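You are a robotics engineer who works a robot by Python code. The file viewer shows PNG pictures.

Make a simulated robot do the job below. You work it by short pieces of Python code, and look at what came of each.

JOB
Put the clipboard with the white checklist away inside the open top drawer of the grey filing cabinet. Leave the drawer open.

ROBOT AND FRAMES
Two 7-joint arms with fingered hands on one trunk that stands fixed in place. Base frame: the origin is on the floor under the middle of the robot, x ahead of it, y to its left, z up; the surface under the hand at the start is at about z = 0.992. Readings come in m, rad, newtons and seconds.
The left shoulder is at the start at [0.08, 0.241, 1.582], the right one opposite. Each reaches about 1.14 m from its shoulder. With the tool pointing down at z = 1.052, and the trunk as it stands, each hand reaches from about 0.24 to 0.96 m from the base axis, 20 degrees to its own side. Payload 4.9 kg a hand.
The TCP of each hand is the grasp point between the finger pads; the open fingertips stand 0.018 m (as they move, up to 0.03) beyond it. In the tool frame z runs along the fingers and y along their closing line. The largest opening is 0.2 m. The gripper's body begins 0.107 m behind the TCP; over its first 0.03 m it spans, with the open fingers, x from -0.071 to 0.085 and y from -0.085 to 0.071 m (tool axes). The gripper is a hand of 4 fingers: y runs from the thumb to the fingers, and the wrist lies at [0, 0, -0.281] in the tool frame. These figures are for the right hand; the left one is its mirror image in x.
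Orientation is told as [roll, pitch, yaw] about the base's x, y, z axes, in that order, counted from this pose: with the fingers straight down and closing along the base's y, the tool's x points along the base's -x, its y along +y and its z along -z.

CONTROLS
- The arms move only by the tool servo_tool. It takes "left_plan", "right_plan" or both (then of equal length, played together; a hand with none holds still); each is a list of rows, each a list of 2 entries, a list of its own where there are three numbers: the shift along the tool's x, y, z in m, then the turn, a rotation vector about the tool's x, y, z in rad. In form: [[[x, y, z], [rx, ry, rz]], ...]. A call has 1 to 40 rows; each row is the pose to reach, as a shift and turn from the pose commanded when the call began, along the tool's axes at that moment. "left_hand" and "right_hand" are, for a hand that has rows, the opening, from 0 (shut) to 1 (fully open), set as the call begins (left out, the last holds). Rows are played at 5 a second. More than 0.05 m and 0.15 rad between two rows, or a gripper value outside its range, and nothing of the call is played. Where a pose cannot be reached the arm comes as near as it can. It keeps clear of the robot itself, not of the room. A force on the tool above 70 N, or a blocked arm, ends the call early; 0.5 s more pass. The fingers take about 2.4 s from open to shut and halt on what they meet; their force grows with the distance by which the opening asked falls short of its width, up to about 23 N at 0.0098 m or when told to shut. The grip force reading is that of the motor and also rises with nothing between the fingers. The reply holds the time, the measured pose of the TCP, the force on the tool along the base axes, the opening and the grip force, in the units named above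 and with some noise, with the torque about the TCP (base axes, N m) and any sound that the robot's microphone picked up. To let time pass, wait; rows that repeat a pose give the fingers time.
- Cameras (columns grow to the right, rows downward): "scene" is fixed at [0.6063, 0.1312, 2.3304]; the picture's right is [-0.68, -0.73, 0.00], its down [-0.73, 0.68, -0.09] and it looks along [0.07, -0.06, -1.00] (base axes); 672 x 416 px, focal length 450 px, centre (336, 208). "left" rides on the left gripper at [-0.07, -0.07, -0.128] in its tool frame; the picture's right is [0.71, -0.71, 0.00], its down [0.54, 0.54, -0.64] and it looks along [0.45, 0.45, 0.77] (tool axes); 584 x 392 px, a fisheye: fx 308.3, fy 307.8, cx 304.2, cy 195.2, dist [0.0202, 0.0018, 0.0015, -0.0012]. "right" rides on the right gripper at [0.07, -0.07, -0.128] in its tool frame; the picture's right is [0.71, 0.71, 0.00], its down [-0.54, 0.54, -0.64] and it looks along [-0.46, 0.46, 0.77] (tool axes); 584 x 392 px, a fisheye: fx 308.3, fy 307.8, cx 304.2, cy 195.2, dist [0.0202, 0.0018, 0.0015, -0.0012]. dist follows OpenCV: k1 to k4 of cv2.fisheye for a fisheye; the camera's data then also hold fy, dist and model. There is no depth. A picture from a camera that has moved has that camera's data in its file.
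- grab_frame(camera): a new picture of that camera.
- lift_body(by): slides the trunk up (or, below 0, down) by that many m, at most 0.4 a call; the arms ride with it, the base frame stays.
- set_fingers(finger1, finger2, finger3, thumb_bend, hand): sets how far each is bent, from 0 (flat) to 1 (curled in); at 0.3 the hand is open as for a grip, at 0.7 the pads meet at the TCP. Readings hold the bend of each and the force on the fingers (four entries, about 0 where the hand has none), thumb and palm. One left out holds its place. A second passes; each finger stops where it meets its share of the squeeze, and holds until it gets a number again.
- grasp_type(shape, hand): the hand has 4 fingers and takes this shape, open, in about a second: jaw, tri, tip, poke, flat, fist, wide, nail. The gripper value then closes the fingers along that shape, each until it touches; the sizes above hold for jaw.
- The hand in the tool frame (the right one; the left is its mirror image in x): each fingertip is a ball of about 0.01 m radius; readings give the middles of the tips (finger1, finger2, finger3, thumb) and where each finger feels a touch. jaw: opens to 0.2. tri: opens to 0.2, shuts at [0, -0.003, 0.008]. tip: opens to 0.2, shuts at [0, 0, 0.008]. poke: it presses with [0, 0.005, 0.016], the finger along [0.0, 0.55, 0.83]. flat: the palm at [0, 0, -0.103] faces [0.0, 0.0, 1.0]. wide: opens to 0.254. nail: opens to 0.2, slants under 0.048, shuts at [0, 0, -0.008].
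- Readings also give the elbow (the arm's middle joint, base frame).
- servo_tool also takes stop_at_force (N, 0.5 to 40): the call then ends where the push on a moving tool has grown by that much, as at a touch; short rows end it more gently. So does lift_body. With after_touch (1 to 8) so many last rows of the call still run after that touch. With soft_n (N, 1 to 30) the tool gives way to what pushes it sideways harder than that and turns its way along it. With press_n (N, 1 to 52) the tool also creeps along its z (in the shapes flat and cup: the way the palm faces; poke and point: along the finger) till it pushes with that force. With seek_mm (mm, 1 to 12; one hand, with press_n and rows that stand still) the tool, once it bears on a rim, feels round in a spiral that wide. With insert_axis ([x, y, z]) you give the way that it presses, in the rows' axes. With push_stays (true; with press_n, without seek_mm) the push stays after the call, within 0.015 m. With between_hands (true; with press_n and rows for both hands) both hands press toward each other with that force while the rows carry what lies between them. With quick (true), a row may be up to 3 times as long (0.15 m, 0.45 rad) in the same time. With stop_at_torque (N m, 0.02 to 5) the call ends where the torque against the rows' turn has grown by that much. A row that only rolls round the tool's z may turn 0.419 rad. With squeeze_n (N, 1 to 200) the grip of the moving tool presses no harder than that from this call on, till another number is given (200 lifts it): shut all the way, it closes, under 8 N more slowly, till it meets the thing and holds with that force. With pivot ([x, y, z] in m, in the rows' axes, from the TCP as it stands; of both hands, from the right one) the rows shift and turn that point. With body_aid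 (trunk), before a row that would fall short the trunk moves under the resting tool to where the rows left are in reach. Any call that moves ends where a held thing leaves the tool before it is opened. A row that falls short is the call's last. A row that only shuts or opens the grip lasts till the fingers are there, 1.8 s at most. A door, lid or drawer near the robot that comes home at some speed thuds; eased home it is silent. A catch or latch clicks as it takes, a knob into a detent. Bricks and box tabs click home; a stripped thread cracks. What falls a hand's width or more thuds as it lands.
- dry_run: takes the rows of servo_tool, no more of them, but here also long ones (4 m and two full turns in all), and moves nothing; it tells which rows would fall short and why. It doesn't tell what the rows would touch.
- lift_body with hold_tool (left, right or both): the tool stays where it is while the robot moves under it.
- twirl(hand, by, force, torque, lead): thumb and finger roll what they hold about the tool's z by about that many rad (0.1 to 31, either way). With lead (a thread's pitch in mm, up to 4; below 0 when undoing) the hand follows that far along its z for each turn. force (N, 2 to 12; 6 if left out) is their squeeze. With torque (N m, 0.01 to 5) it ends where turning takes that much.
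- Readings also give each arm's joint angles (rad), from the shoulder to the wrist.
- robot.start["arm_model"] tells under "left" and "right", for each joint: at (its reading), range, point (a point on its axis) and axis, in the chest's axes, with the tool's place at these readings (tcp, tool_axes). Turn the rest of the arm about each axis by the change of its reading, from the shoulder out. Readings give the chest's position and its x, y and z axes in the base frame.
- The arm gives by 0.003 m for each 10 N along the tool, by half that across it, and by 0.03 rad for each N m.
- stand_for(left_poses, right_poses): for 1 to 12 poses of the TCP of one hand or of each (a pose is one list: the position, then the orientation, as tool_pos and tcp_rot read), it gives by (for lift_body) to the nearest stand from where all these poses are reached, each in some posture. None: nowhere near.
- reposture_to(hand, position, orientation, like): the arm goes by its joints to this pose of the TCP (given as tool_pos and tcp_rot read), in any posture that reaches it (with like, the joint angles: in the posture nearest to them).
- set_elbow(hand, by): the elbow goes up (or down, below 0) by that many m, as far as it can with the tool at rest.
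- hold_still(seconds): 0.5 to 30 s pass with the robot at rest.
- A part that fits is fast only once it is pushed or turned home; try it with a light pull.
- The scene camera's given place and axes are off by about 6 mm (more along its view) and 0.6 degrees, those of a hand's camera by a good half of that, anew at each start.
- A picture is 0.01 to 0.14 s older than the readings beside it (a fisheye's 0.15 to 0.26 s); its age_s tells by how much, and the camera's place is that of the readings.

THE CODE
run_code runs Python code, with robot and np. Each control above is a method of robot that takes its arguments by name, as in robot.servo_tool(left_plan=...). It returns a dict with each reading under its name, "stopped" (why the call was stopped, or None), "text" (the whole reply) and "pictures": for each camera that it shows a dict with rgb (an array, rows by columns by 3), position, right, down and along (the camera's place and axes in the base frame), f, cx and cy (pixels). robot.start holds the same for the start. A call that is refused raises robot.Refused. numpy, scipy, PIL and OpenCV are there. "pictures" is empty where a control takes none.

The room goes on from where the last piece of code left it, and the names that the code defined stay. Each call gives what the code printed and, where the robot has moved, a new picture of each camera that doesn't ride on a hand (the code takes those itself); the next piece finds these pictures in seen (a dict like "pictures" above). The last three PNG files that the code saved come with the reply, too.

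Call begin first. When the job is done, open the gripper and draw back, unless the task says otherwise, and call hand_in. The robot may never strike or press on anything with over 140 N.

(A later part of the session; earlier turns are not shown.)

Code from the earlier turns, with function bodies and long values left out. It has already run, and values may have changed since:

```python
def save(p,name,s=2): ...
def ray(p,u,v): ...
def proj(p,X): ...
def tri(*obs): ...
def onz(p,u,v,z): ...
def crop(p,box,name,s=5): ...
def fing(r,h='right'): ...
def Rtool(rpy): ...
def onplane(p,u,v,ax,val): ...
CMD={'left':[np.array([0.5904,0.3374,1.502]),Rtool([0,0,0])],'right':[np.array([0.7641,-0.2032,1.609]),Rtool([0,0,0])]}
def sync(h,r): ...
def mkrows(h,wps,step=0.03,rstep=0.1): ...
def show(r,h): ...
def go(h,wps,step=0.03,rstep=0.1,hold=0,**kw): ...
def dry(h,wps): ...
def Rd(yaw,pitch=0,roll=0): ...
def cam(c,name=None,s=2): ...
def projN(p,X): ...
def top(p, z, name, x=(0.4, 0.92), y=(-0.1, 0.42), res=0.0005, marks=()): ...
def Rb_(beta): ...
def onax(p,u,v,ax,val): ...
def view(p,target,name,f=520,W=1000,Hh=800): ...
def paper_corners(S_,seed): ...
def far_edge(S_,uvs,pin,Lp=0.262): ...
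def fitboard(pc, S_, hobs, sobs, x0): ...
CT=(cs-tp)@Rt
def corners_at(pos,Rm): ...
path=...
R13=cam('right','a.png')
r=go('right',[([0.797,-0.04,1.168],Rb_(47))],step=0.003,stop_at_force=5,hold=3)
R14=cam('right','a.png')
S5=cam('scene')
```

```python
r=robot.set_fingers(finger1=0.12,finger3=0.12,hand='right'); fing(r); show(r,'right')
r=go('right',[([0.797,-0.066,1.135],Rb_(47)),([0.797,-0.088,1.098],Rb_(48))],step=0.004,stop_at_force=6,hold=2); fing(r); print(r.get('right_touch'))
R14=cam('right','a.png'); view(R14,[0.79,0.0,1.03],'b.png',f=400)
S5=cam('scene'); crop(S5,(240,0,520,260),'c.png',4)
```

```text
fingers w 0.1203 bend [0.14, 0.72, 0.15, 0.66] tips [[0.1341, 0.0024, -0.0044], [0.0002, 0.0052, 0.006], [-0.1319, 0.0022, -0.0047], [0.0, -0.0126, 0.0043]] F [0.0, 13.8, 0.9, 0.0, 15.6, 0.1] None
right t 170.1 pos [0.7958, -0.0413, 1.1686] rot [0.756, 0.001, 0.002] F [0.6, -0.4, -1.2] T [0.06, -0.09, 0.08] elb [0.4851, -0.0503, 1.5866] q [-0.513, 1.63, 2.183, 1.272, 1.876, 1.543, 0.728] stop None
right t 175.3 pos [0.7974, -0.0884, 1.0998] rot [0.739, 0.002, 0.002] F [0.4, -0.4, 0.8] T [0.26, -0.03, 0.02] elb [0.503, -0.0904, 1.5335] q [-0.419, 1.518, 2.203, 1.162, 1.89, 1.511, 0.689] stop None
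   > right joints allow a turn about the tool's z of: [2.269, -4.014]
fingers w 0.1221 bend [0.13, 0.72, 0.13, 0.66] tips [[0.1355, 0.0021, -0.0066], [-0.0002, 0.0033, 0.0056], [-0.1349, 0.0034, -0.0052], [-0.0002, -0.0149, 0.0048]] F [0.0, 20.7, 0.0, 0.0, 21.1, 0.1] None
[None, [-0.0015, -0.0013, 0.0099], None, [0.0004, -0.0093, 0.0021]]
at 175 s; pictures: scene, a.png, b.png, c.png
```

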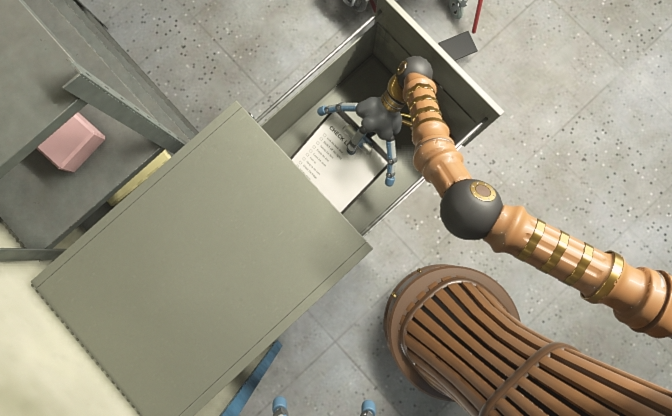

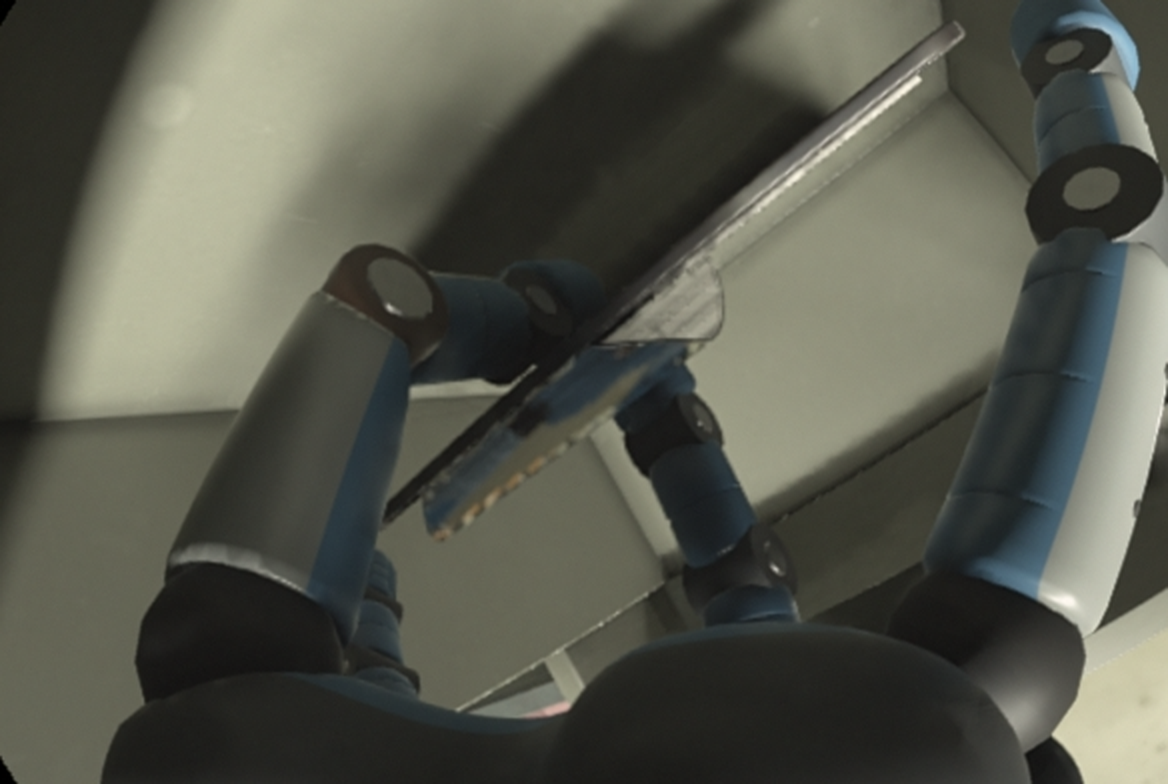

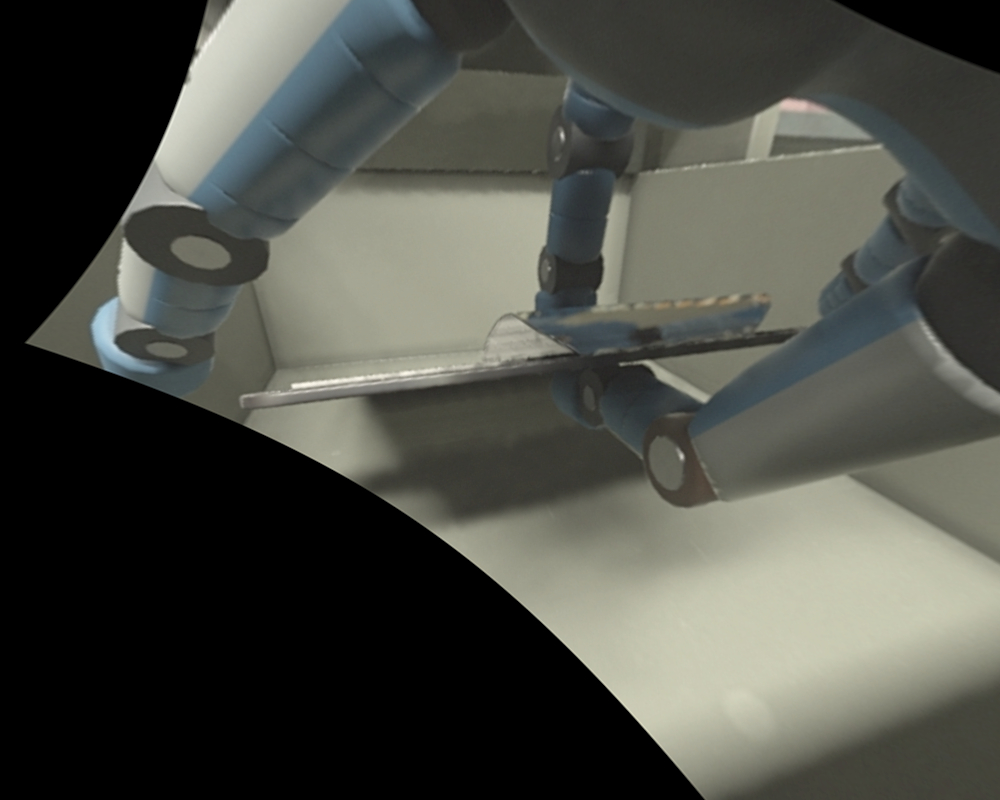

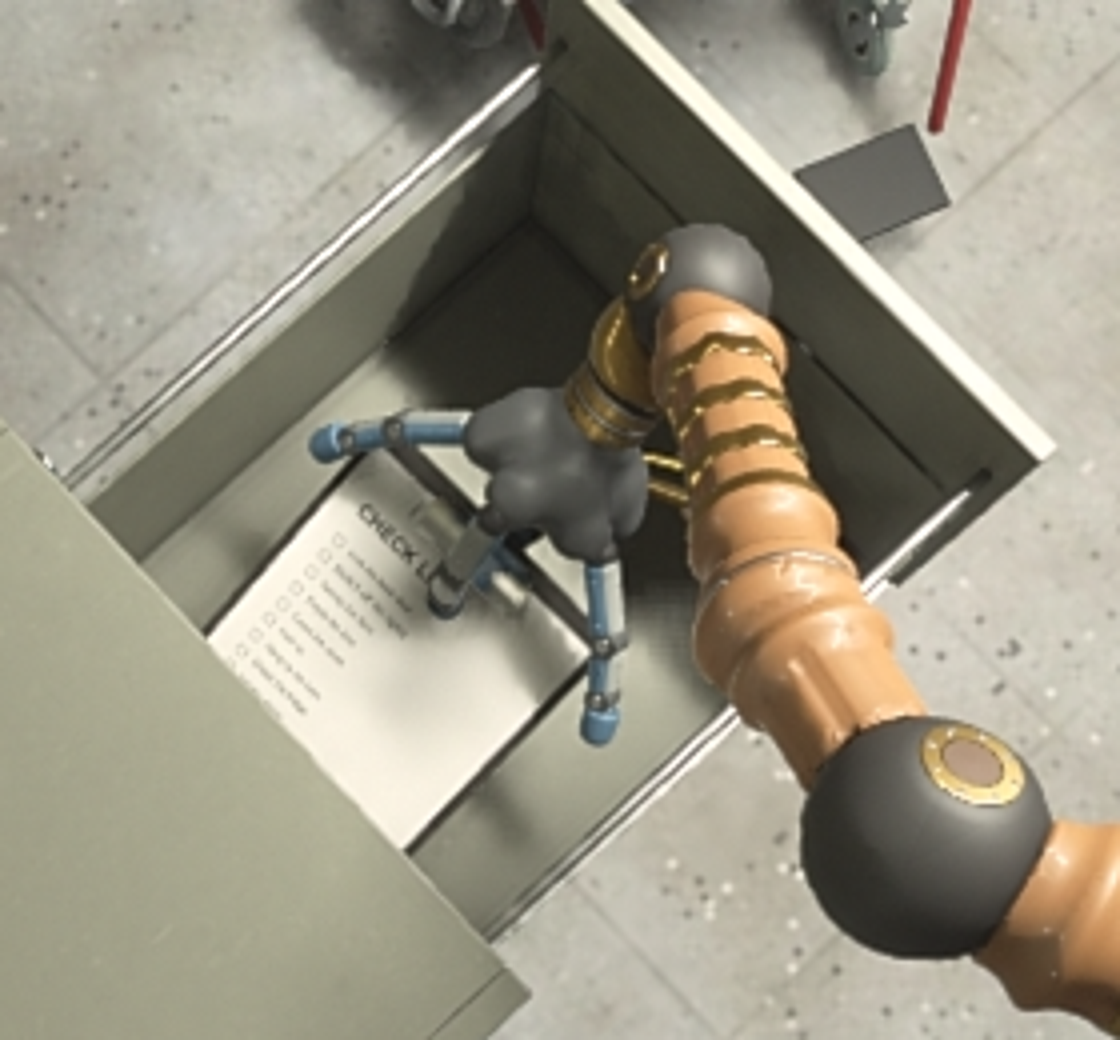

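```python
r=robot.set_fingers(finger2=0.64,hand='right'); fing(r); show(r,'right'); print(r.get('right_touch'))
r=go('right',[([0.797,-0.098,1.06],Rb_(50)),([0.797,-0.104,1.028],Rb_(53))],step=0.004,stop_at_force=4,hold=2); fing(r); print(r.get('right_touch'))
R14=cam('right','a.png'); view(R14,[0.79,-0.05,1.0],'b.png',f=400)
S5=cam('scene'); crop(S5,(240,0,520,260),'c.png',4)
```

```text
fingers w 0.1223 bend [0.13, 0.65, 0.13, 0.66] tips [[0.1355, 0.0021, -0.0066], [0.0001, 0.0214, 0.0086], [-0.1349, 0.0034, -0.0052], [0.0006, -0.0173, 0.0057]] F [0.1, 0.0, 0.0, 0.0, 1.4, 0.0] None
right t 176.6 pos [0.7975, -0.0879, 1.0994] rot [0.735, -0.003, 0.002] F [0.7, 0.6, -2.0] T [0.03, 0.0, 0.0] elb [0.5004, -0.0894, 1.5343] q [-0.422, 1.52, 2.201, 1.168, 1.892, 1.506, 0.686] stop None
[None, None, None, [0.0001, -0.0087, 0.0028]]
right t 181.0 pos [0.7961, -0.1046, 1.0294] rot [0.658, -0.002, 0.001] F [-0.1, -0.1, -0.1] T [0.53, -0.03, -0.04] elb [0.495, -0.1023, 1.4854] q [-0.396, 1.405, 2.185, 1.056, 1.918, 1.419, 0.709] stop None
   > right joints allow a turn about the tool's z of: [2.269, -4.014]
fingers w 0.1224 bend [0.13, 0.63, 0.13, 0.66] tips [[0.1355, 0.0021, -0.0066], [0.0005, 0.0254, 0.01], [-0.1349, 0.0034, -0.0052], [0.0002, -0.0178, 0.0072]] F [0.0, 6.7, 0.0, 0.0, 6.1, 0.1] None
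[None, [-0.0009, 0.0234, 0.0208], None, [-0.0006, -0.0384, -0.0346]]
at 181 s; pictures: scene, a.png, b.png, c.png
```

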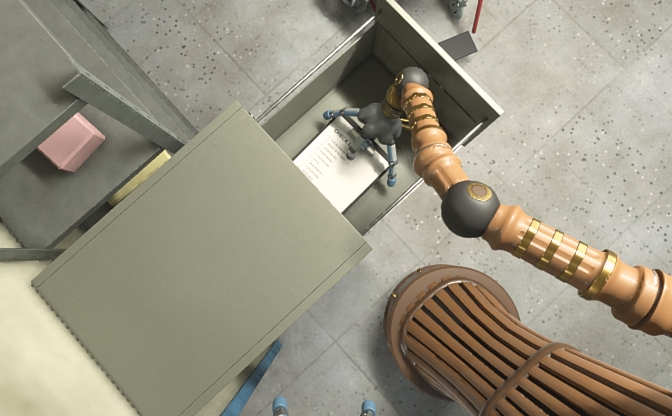

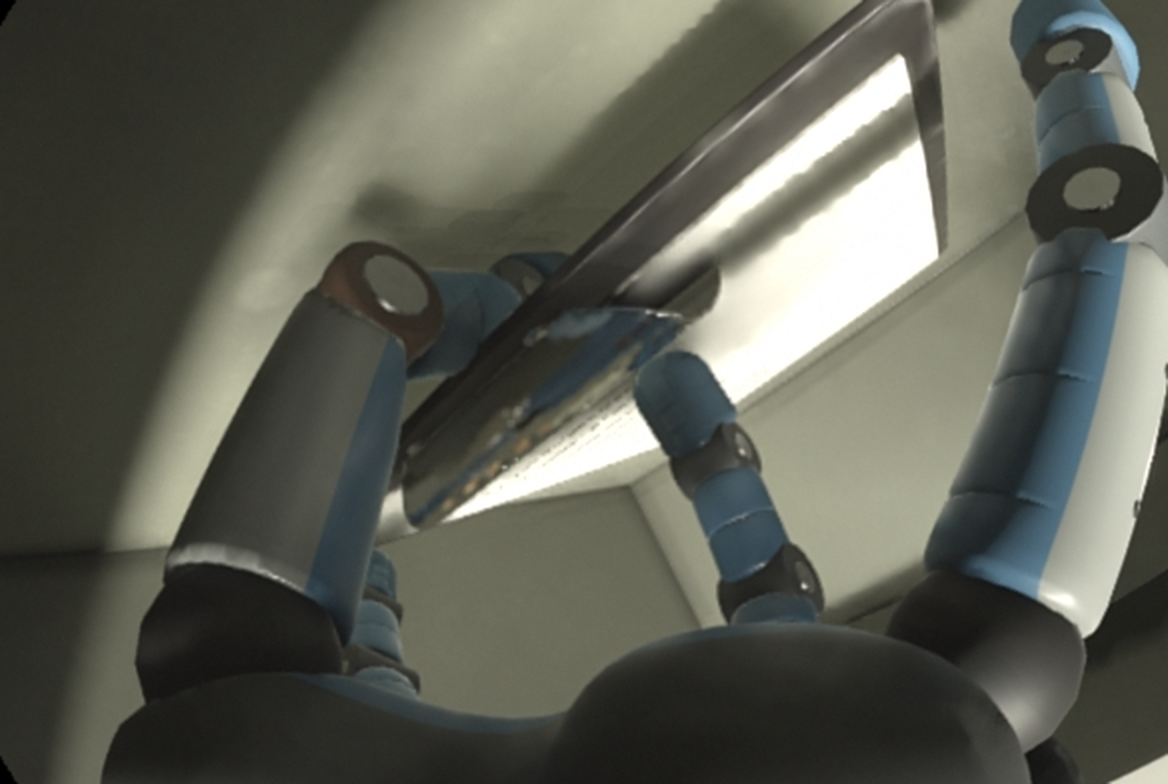

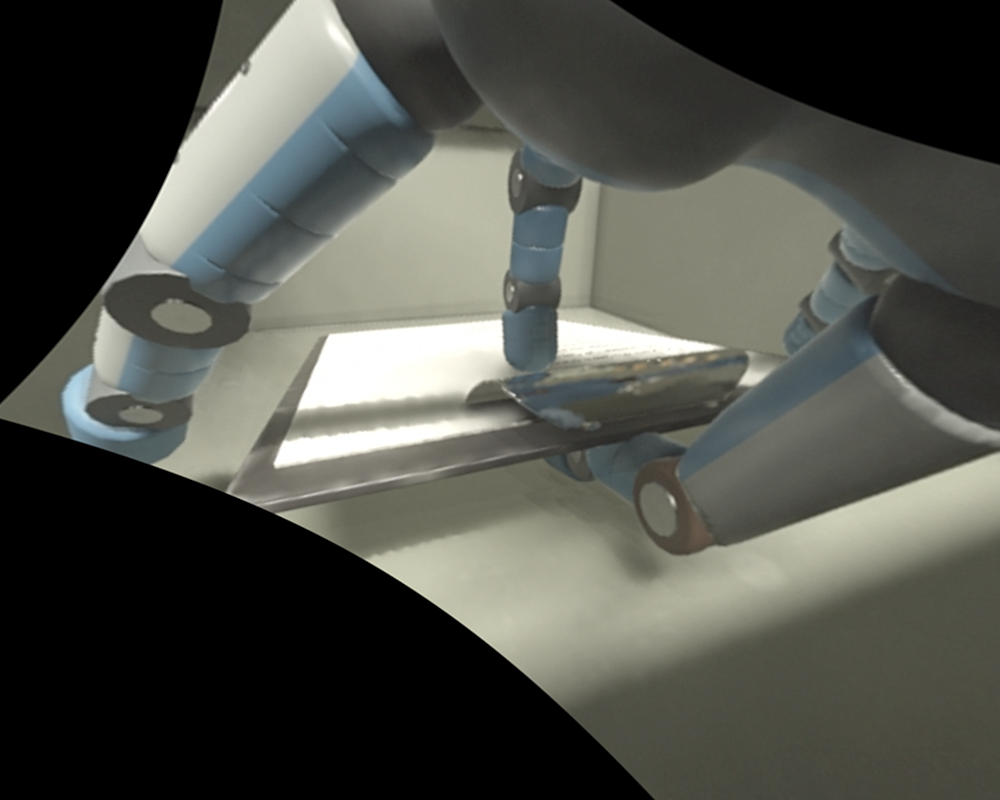

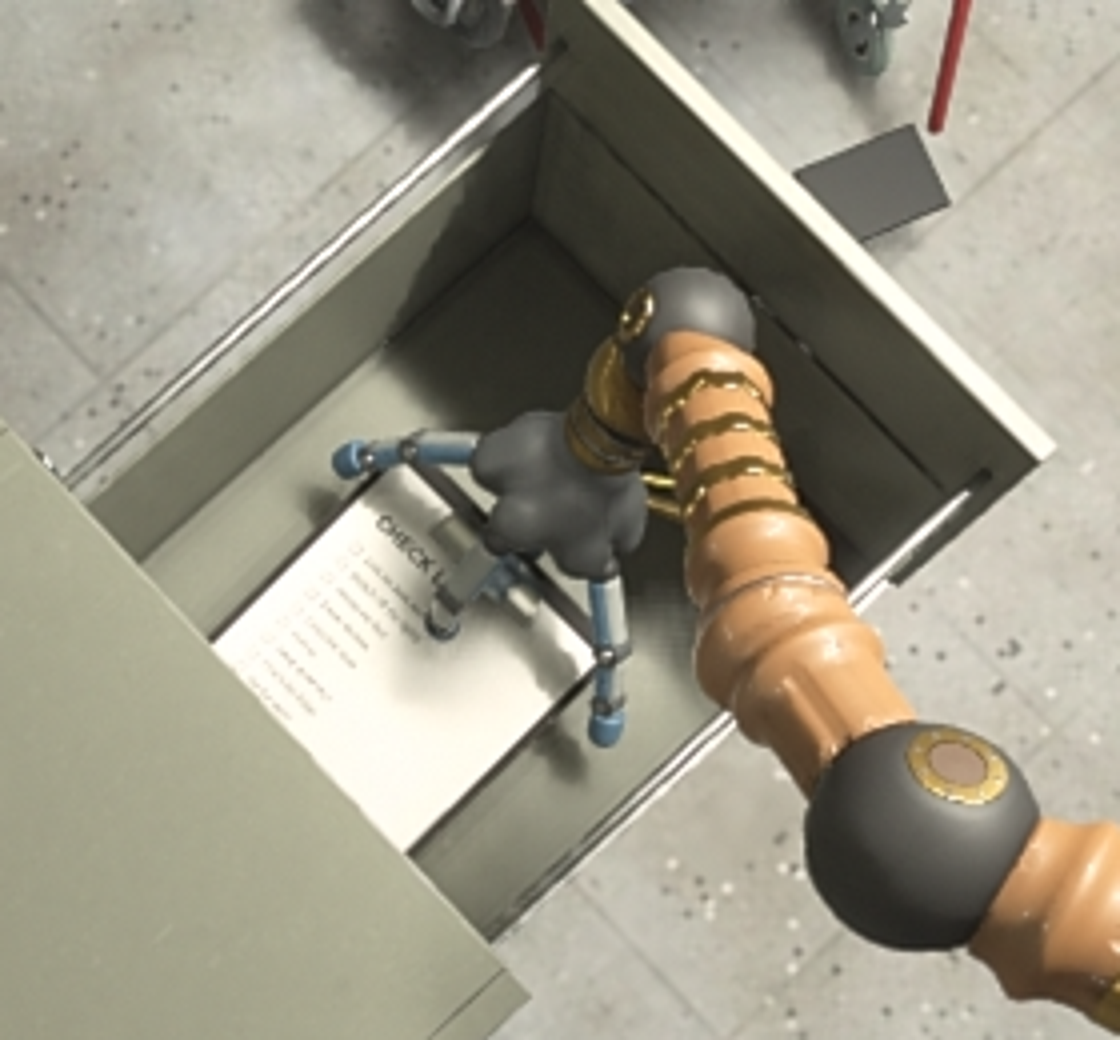

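```python
r=robot.set_fingers(finger2=0.52,hand='right'); fing(r); show(r,'right'); print(r.get('right_touch'))
r=go('right',[([0.797,-0.122,1.023],Rb_(60)),([0.797,-0.142,1.021],Rb_(66))],step=0.002,rstep=0.015,stop_at_force=4,hold=2); fing(r); print(r.get('right_touch'))
R14=cam('right','a.png'); view(R14,[0.79,-0.1,1.0],'b.png',f=400)
S5=cam('scene'); crop(S5,(240,0,520,260),'c.png',4)
```

```text
fingers w 0.1224 bend [0.13, 0.57, 0.13, 0.65] tips [[0.1355, 0.0021, -0.0066], [-0.0004, 0.0417, 0.01], [-0.1349, 0.0034, -0.0052], [0.0006, -0.018, 0.0056]] F [0.0, 0.1, 0.0, 0.0, 1.2, 0.1] None
right t 182.3 pos [0.7963, -0.105, 1.0282] rot [0.645, -0.002, 0.001] F [0.2, 0.1, -1.2] T [0.07, 0.0, -0.01] elb [0.4956, -0.099, 1.4874] q [-0.403, 1.407, 2.18, 1.061, 1.915, 1.412, 0.712] stop None
[None, None, None, [0.0003, -0.039, -0.037]]
right t 187.8 pos [0.7965, -0.1409, 1.0227] rot [0.418, -0.003, 0.0] F [-0.6, 0.4, -0.7] T [0.02, 0.04, -0.02] elb [0.4842, -0.0745, 1.4884] q [-0.48, 1.405, 2.089, 1.119, 1.838, 1.314, 0.771] stop None
   > right joints allow a turn about the tool's z of: [2.094, -4.189]
fingers w 0.1226 bend [0.13, 0.52, 0.13, 0.66] tips [[0.1355, 0.0021, -0.0066], [0.0005, 0.0515, 0.0118], [-0.1349, 0.0034, -0.0052], [0.0005, -0.0179, 0.0073]] F [0.1, 0.0, 0.1, 0.0, 1.3, 0.0] None
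[None, None, None, [0.0004, -0.0208, -0.0094]]
at 188 s; pictures: scene, a.png, b.png, c.png
```

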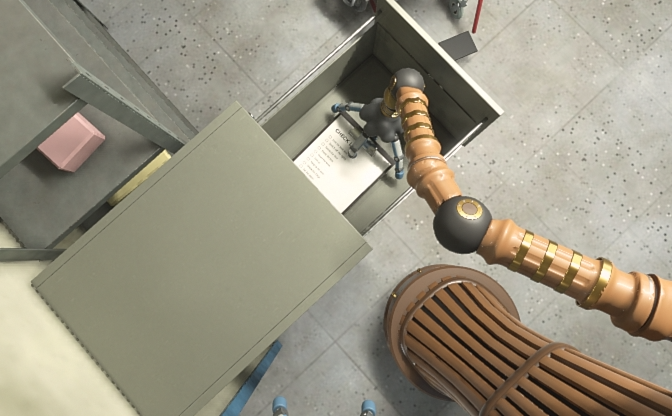

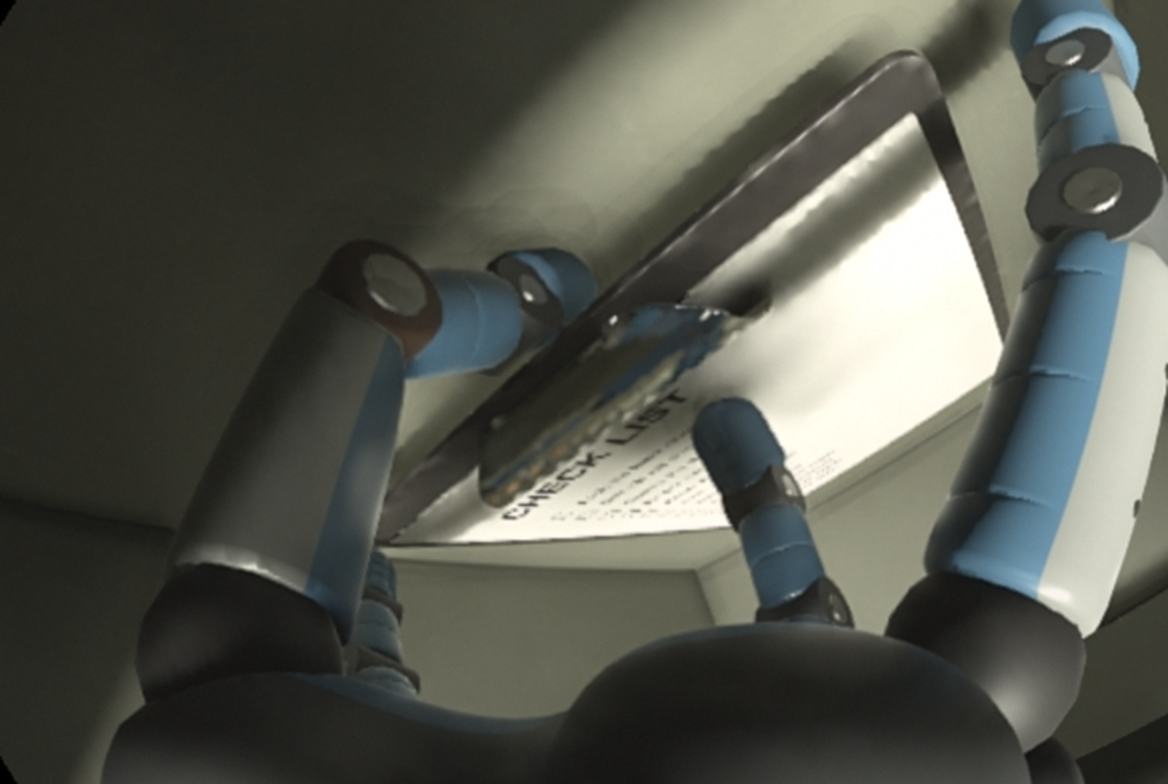

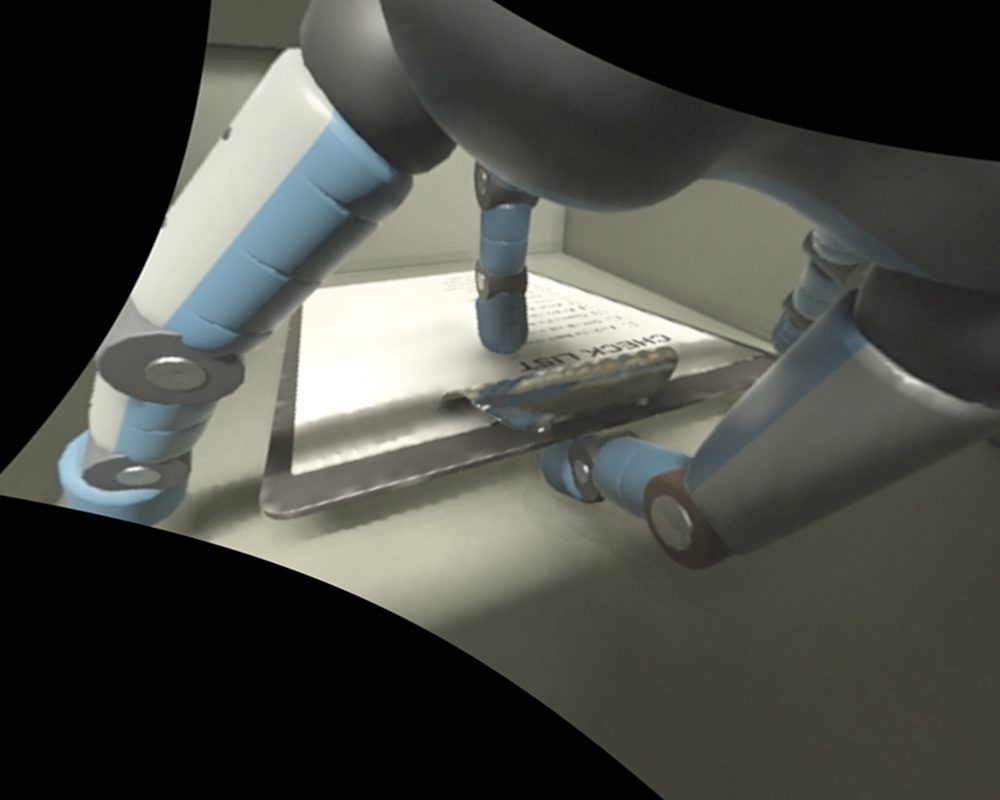

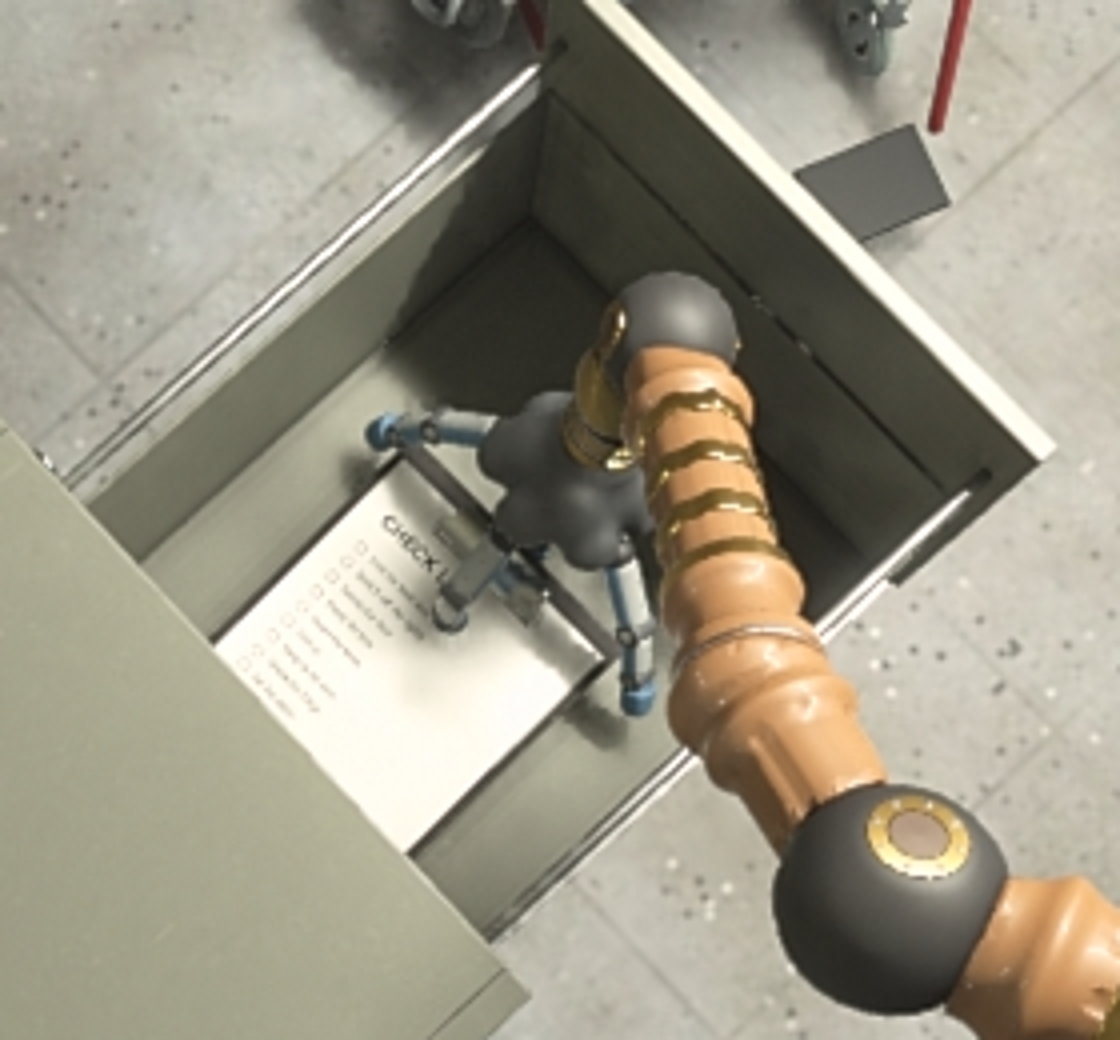

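```python
r=go('right',[([0.797,-0.155,1.018],Rb_(69)),([0.797,-0.185,1.018],Rb_(72))],step=0.0015,rstep=0.015,stop_at_force=4,hold=2); fing(r); print(r.get('right_touch'))
R14=cam('right','a.png'); view(R14,[0.79,-0.12,1.0],'b.png',f=400)
S5=cam('scene'); crop(S5,(240,0,520,260),'c.png',4)
```

```text
right t 194.5 pos [0.7961, -0.1853, 1.0192] rot [0.314, -0.001, 0.002] F [-0.7, -0.3, 0.3] T [-0.03, -0.03, 0.01] elb [0.4857, -0.0745, 1.4857] q [-0.475, 1.393, 2.04, 1.133, 1.794, 1.283, 0.777] stop None
   > right joints allow a turn about the tool's z of: [2.094, -4.189]
fingers w 0.1234 bend [0.12, 0.52, 0.12, 0.66] tips [[0.1356, 0.0005, -0.008], [0.0005, 0.0543, 0.0078], [-0.1371, 0.0004, -0.0084], [0.0, -0.0165, 0.0071]] F [0.0, 0.0, 0.0, 0.1, 0.0, 0.0] None
None
at 195 s; pictures: scene, a.png, b.png, c.png
```

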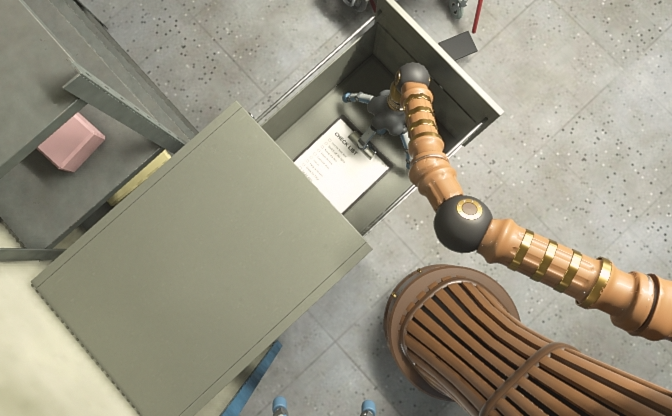

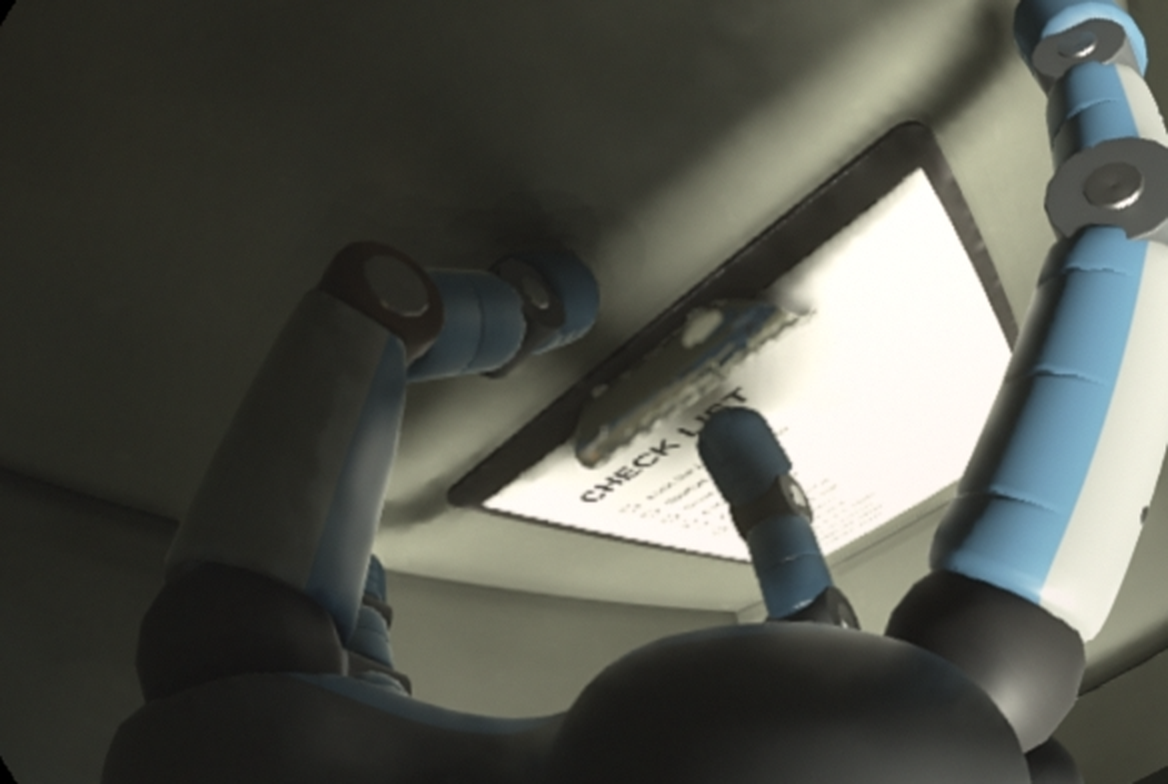

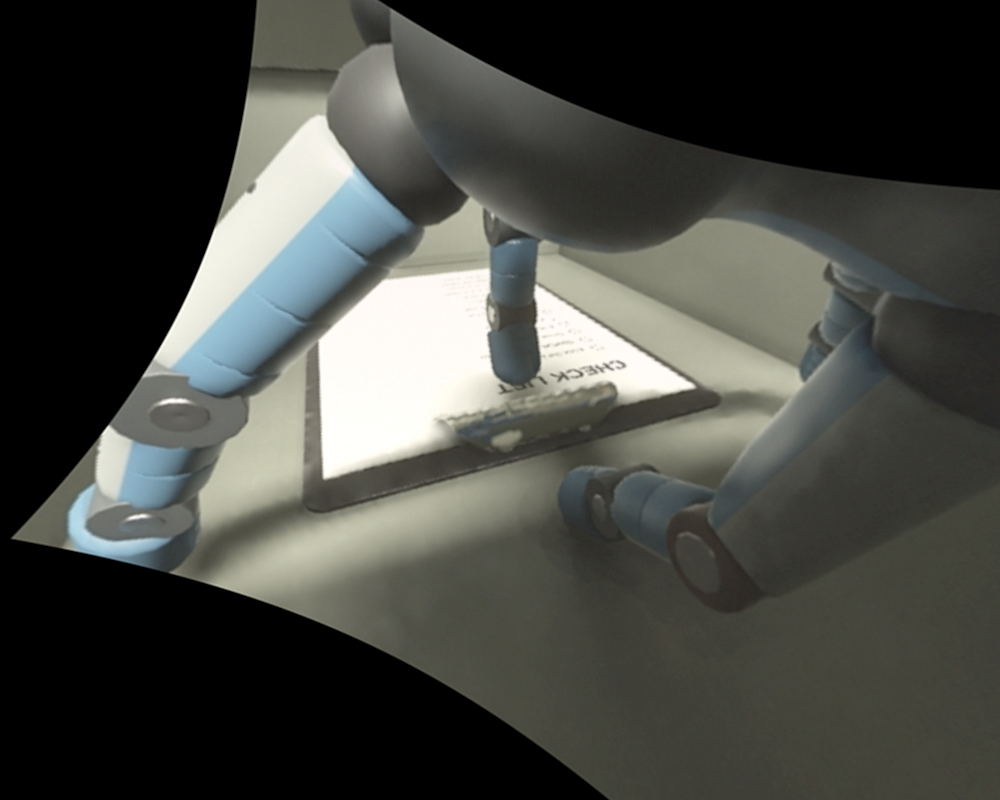

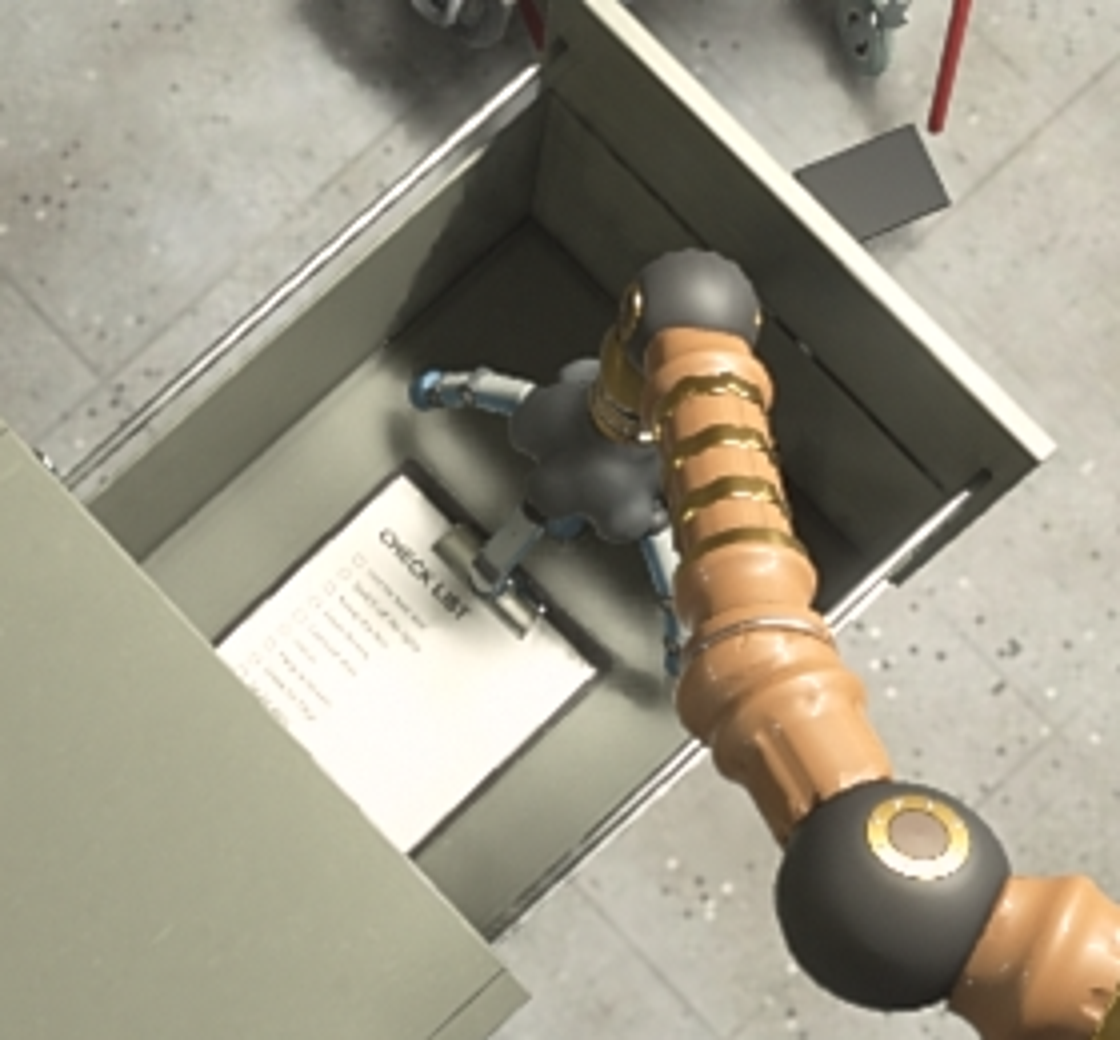

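```python
r=go('right',[([0.797,-0.185,1.06],Rb_(74)),([0.79,-0.17,1.25],Rb_(82)),([0.77,-0.17,1.45],Rb_(88))],step=0.015,rstep=0.04,hold=1)
r=robot.grasp_type(shape='jaw',hand='right'); r=robot.hold_still(seconds=2); fing(r)
R15=cam('right','a.png'); top(R15,0.996,'b.png',x=(0.52,1.08),y=(-0.40,0.24),res=0.0007)
dry('right',[([0.55,-0.38,1.50],Rd(0))])
```

```text
right t 201.6 pos [0.7676, -0.1698, 1.4505] rot [0.039, 0.001, 0.0] F [0.4, -0.4, 0.2] T [-0.01, 0.01, 0.01] elb [0.4142, 0.0341, 1.7128] q [-0.789, 1.857, 1.583, 1.443, 1.318, 1.618, 0.916] stop None
   > right joints allow a turn about the tool's z of: [2.094, -3.491]
jaw w 0.1996 bend [0.3, 0.3, 0.3, 0.3] tips [[0.1088, 0.0003, 0.0074], [0.0007, 0.11, 0.0087], [-0.1102, -0.0007, 0.0078], [0.0, -0.11, 0.0083]] F [0.1, 0.1, 0.0, 0.0, 0.2, 0.1] None
every row is in reach
right fingertips at the last pose, as now bent (base frame): [[0.439, -0.381, 1.491], [0.548, -0.271, 1.492], [0.658, -0.38, 1.492], [0.548, -0.491, 1.492]]
at 205 s; pictures: scene, a.png, b.png
```

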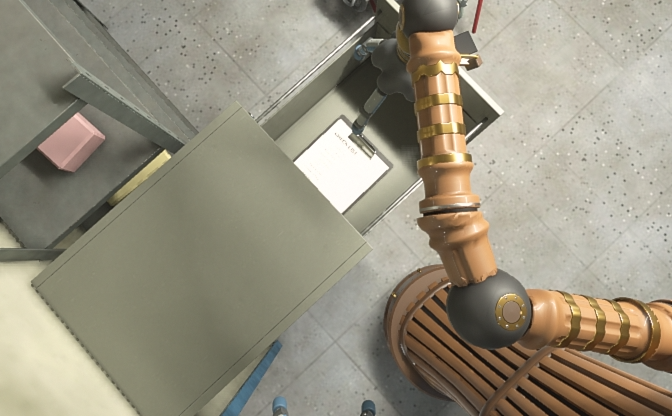

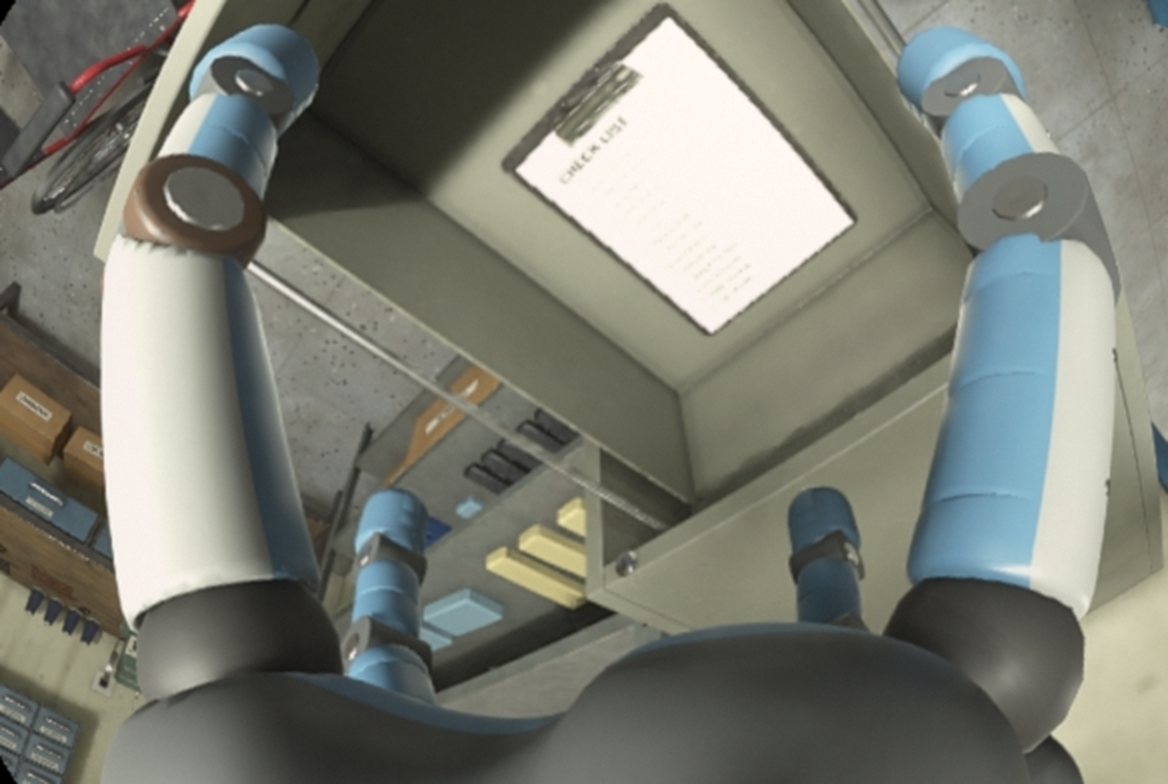

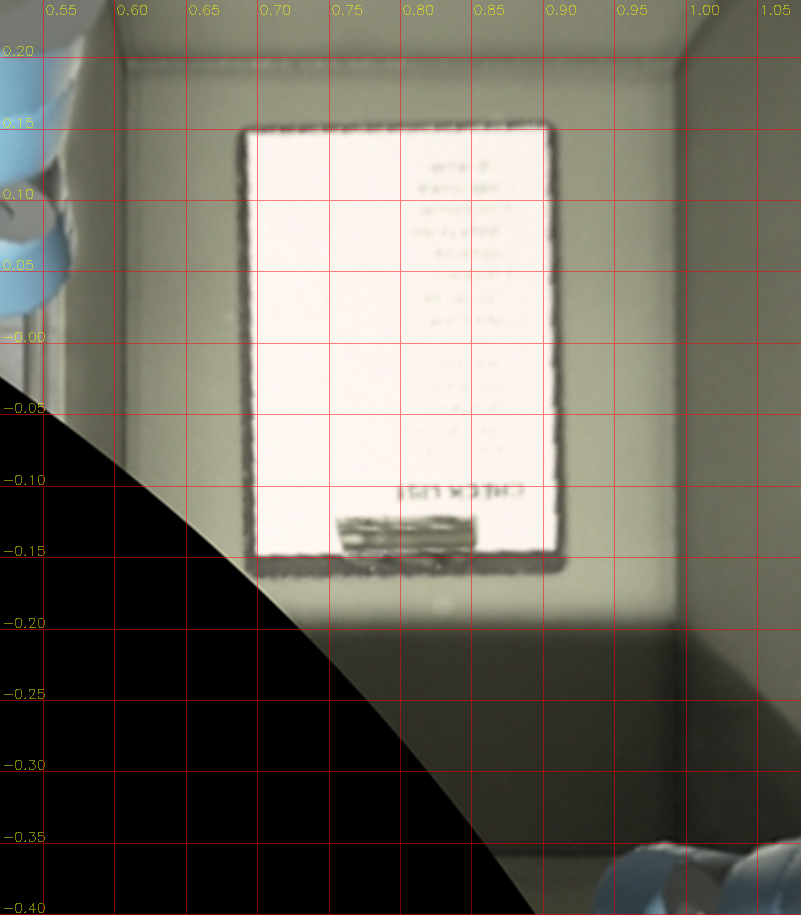

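```python
r=go('right',[([0.58,-0.33,1.50],Rd(0))],step=0.025,hold=2); fing(r)
S6=cam('scene','a.png')
```

```text
right t 207.6 pos [0.5777, -0.3293, 1.5004] rot [0.003, -0.001, 0.005] F [-0.9, 0.5, 0.7] T [-0.01, -0.02, 0.01] elb [0.3899, 0.0365, 1.7543] q [-0.829, 1.936, 1.363, 1.993, 1.159, 1.602, 0.36] stop None
   > right joints allow a turn about the tool's z of: [2.618, -0.873]
jaw w 0.1996 bend [0.3, 0.3, 0.3, 0.3] tips [[0.1088, 0.0003, 0.0074], [0.0007, 0.11, 0.0087], [-0.1102, -0.0007, 0.0078], [0.0, -0.11, 0.0083]] F [0.1, 0.1, 0.0, 0.0, 0.0, 0.1] None
at 208 s; pictures: scene, a.png
```

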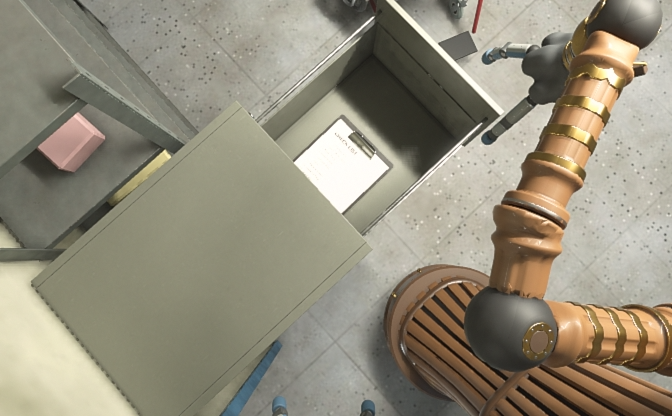

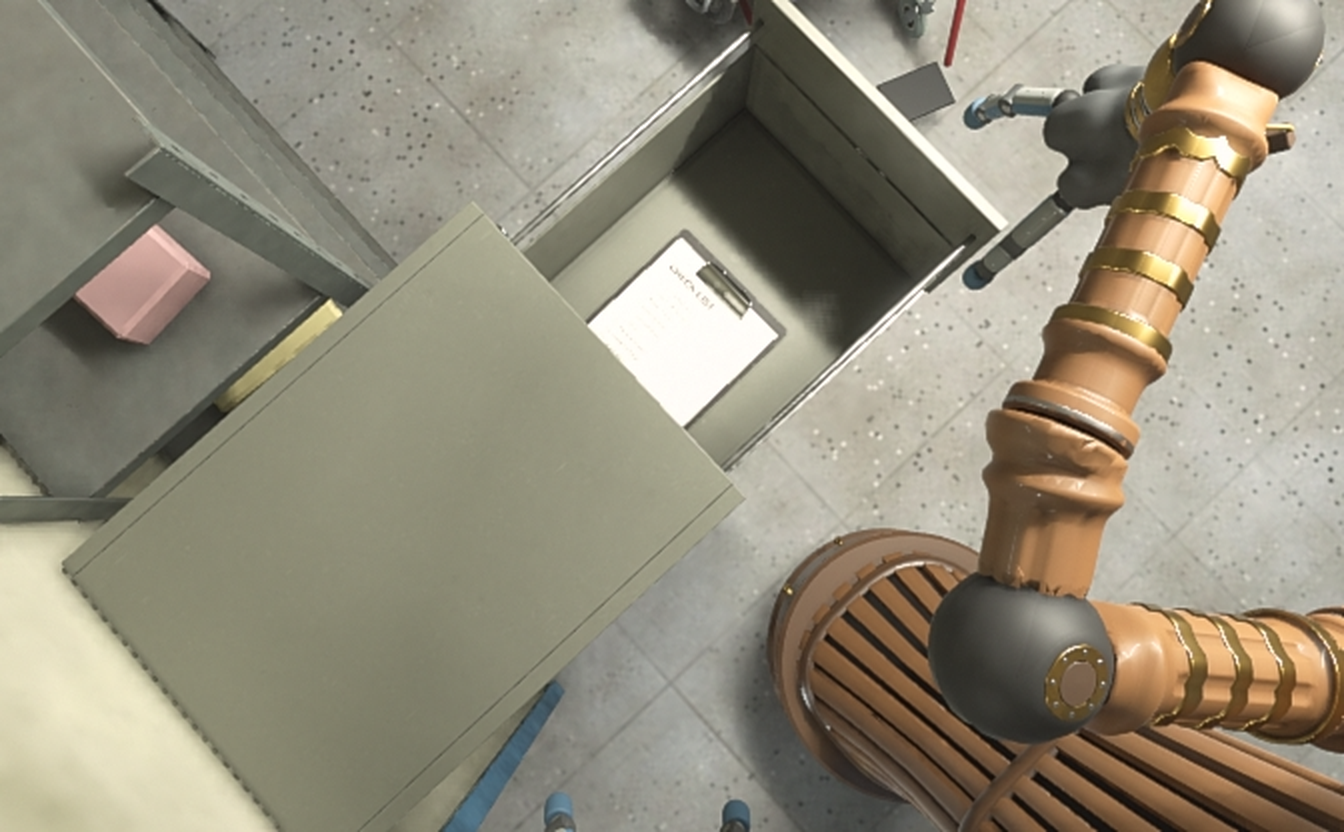

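Request:
hand_in()

```text
Handed in.
```

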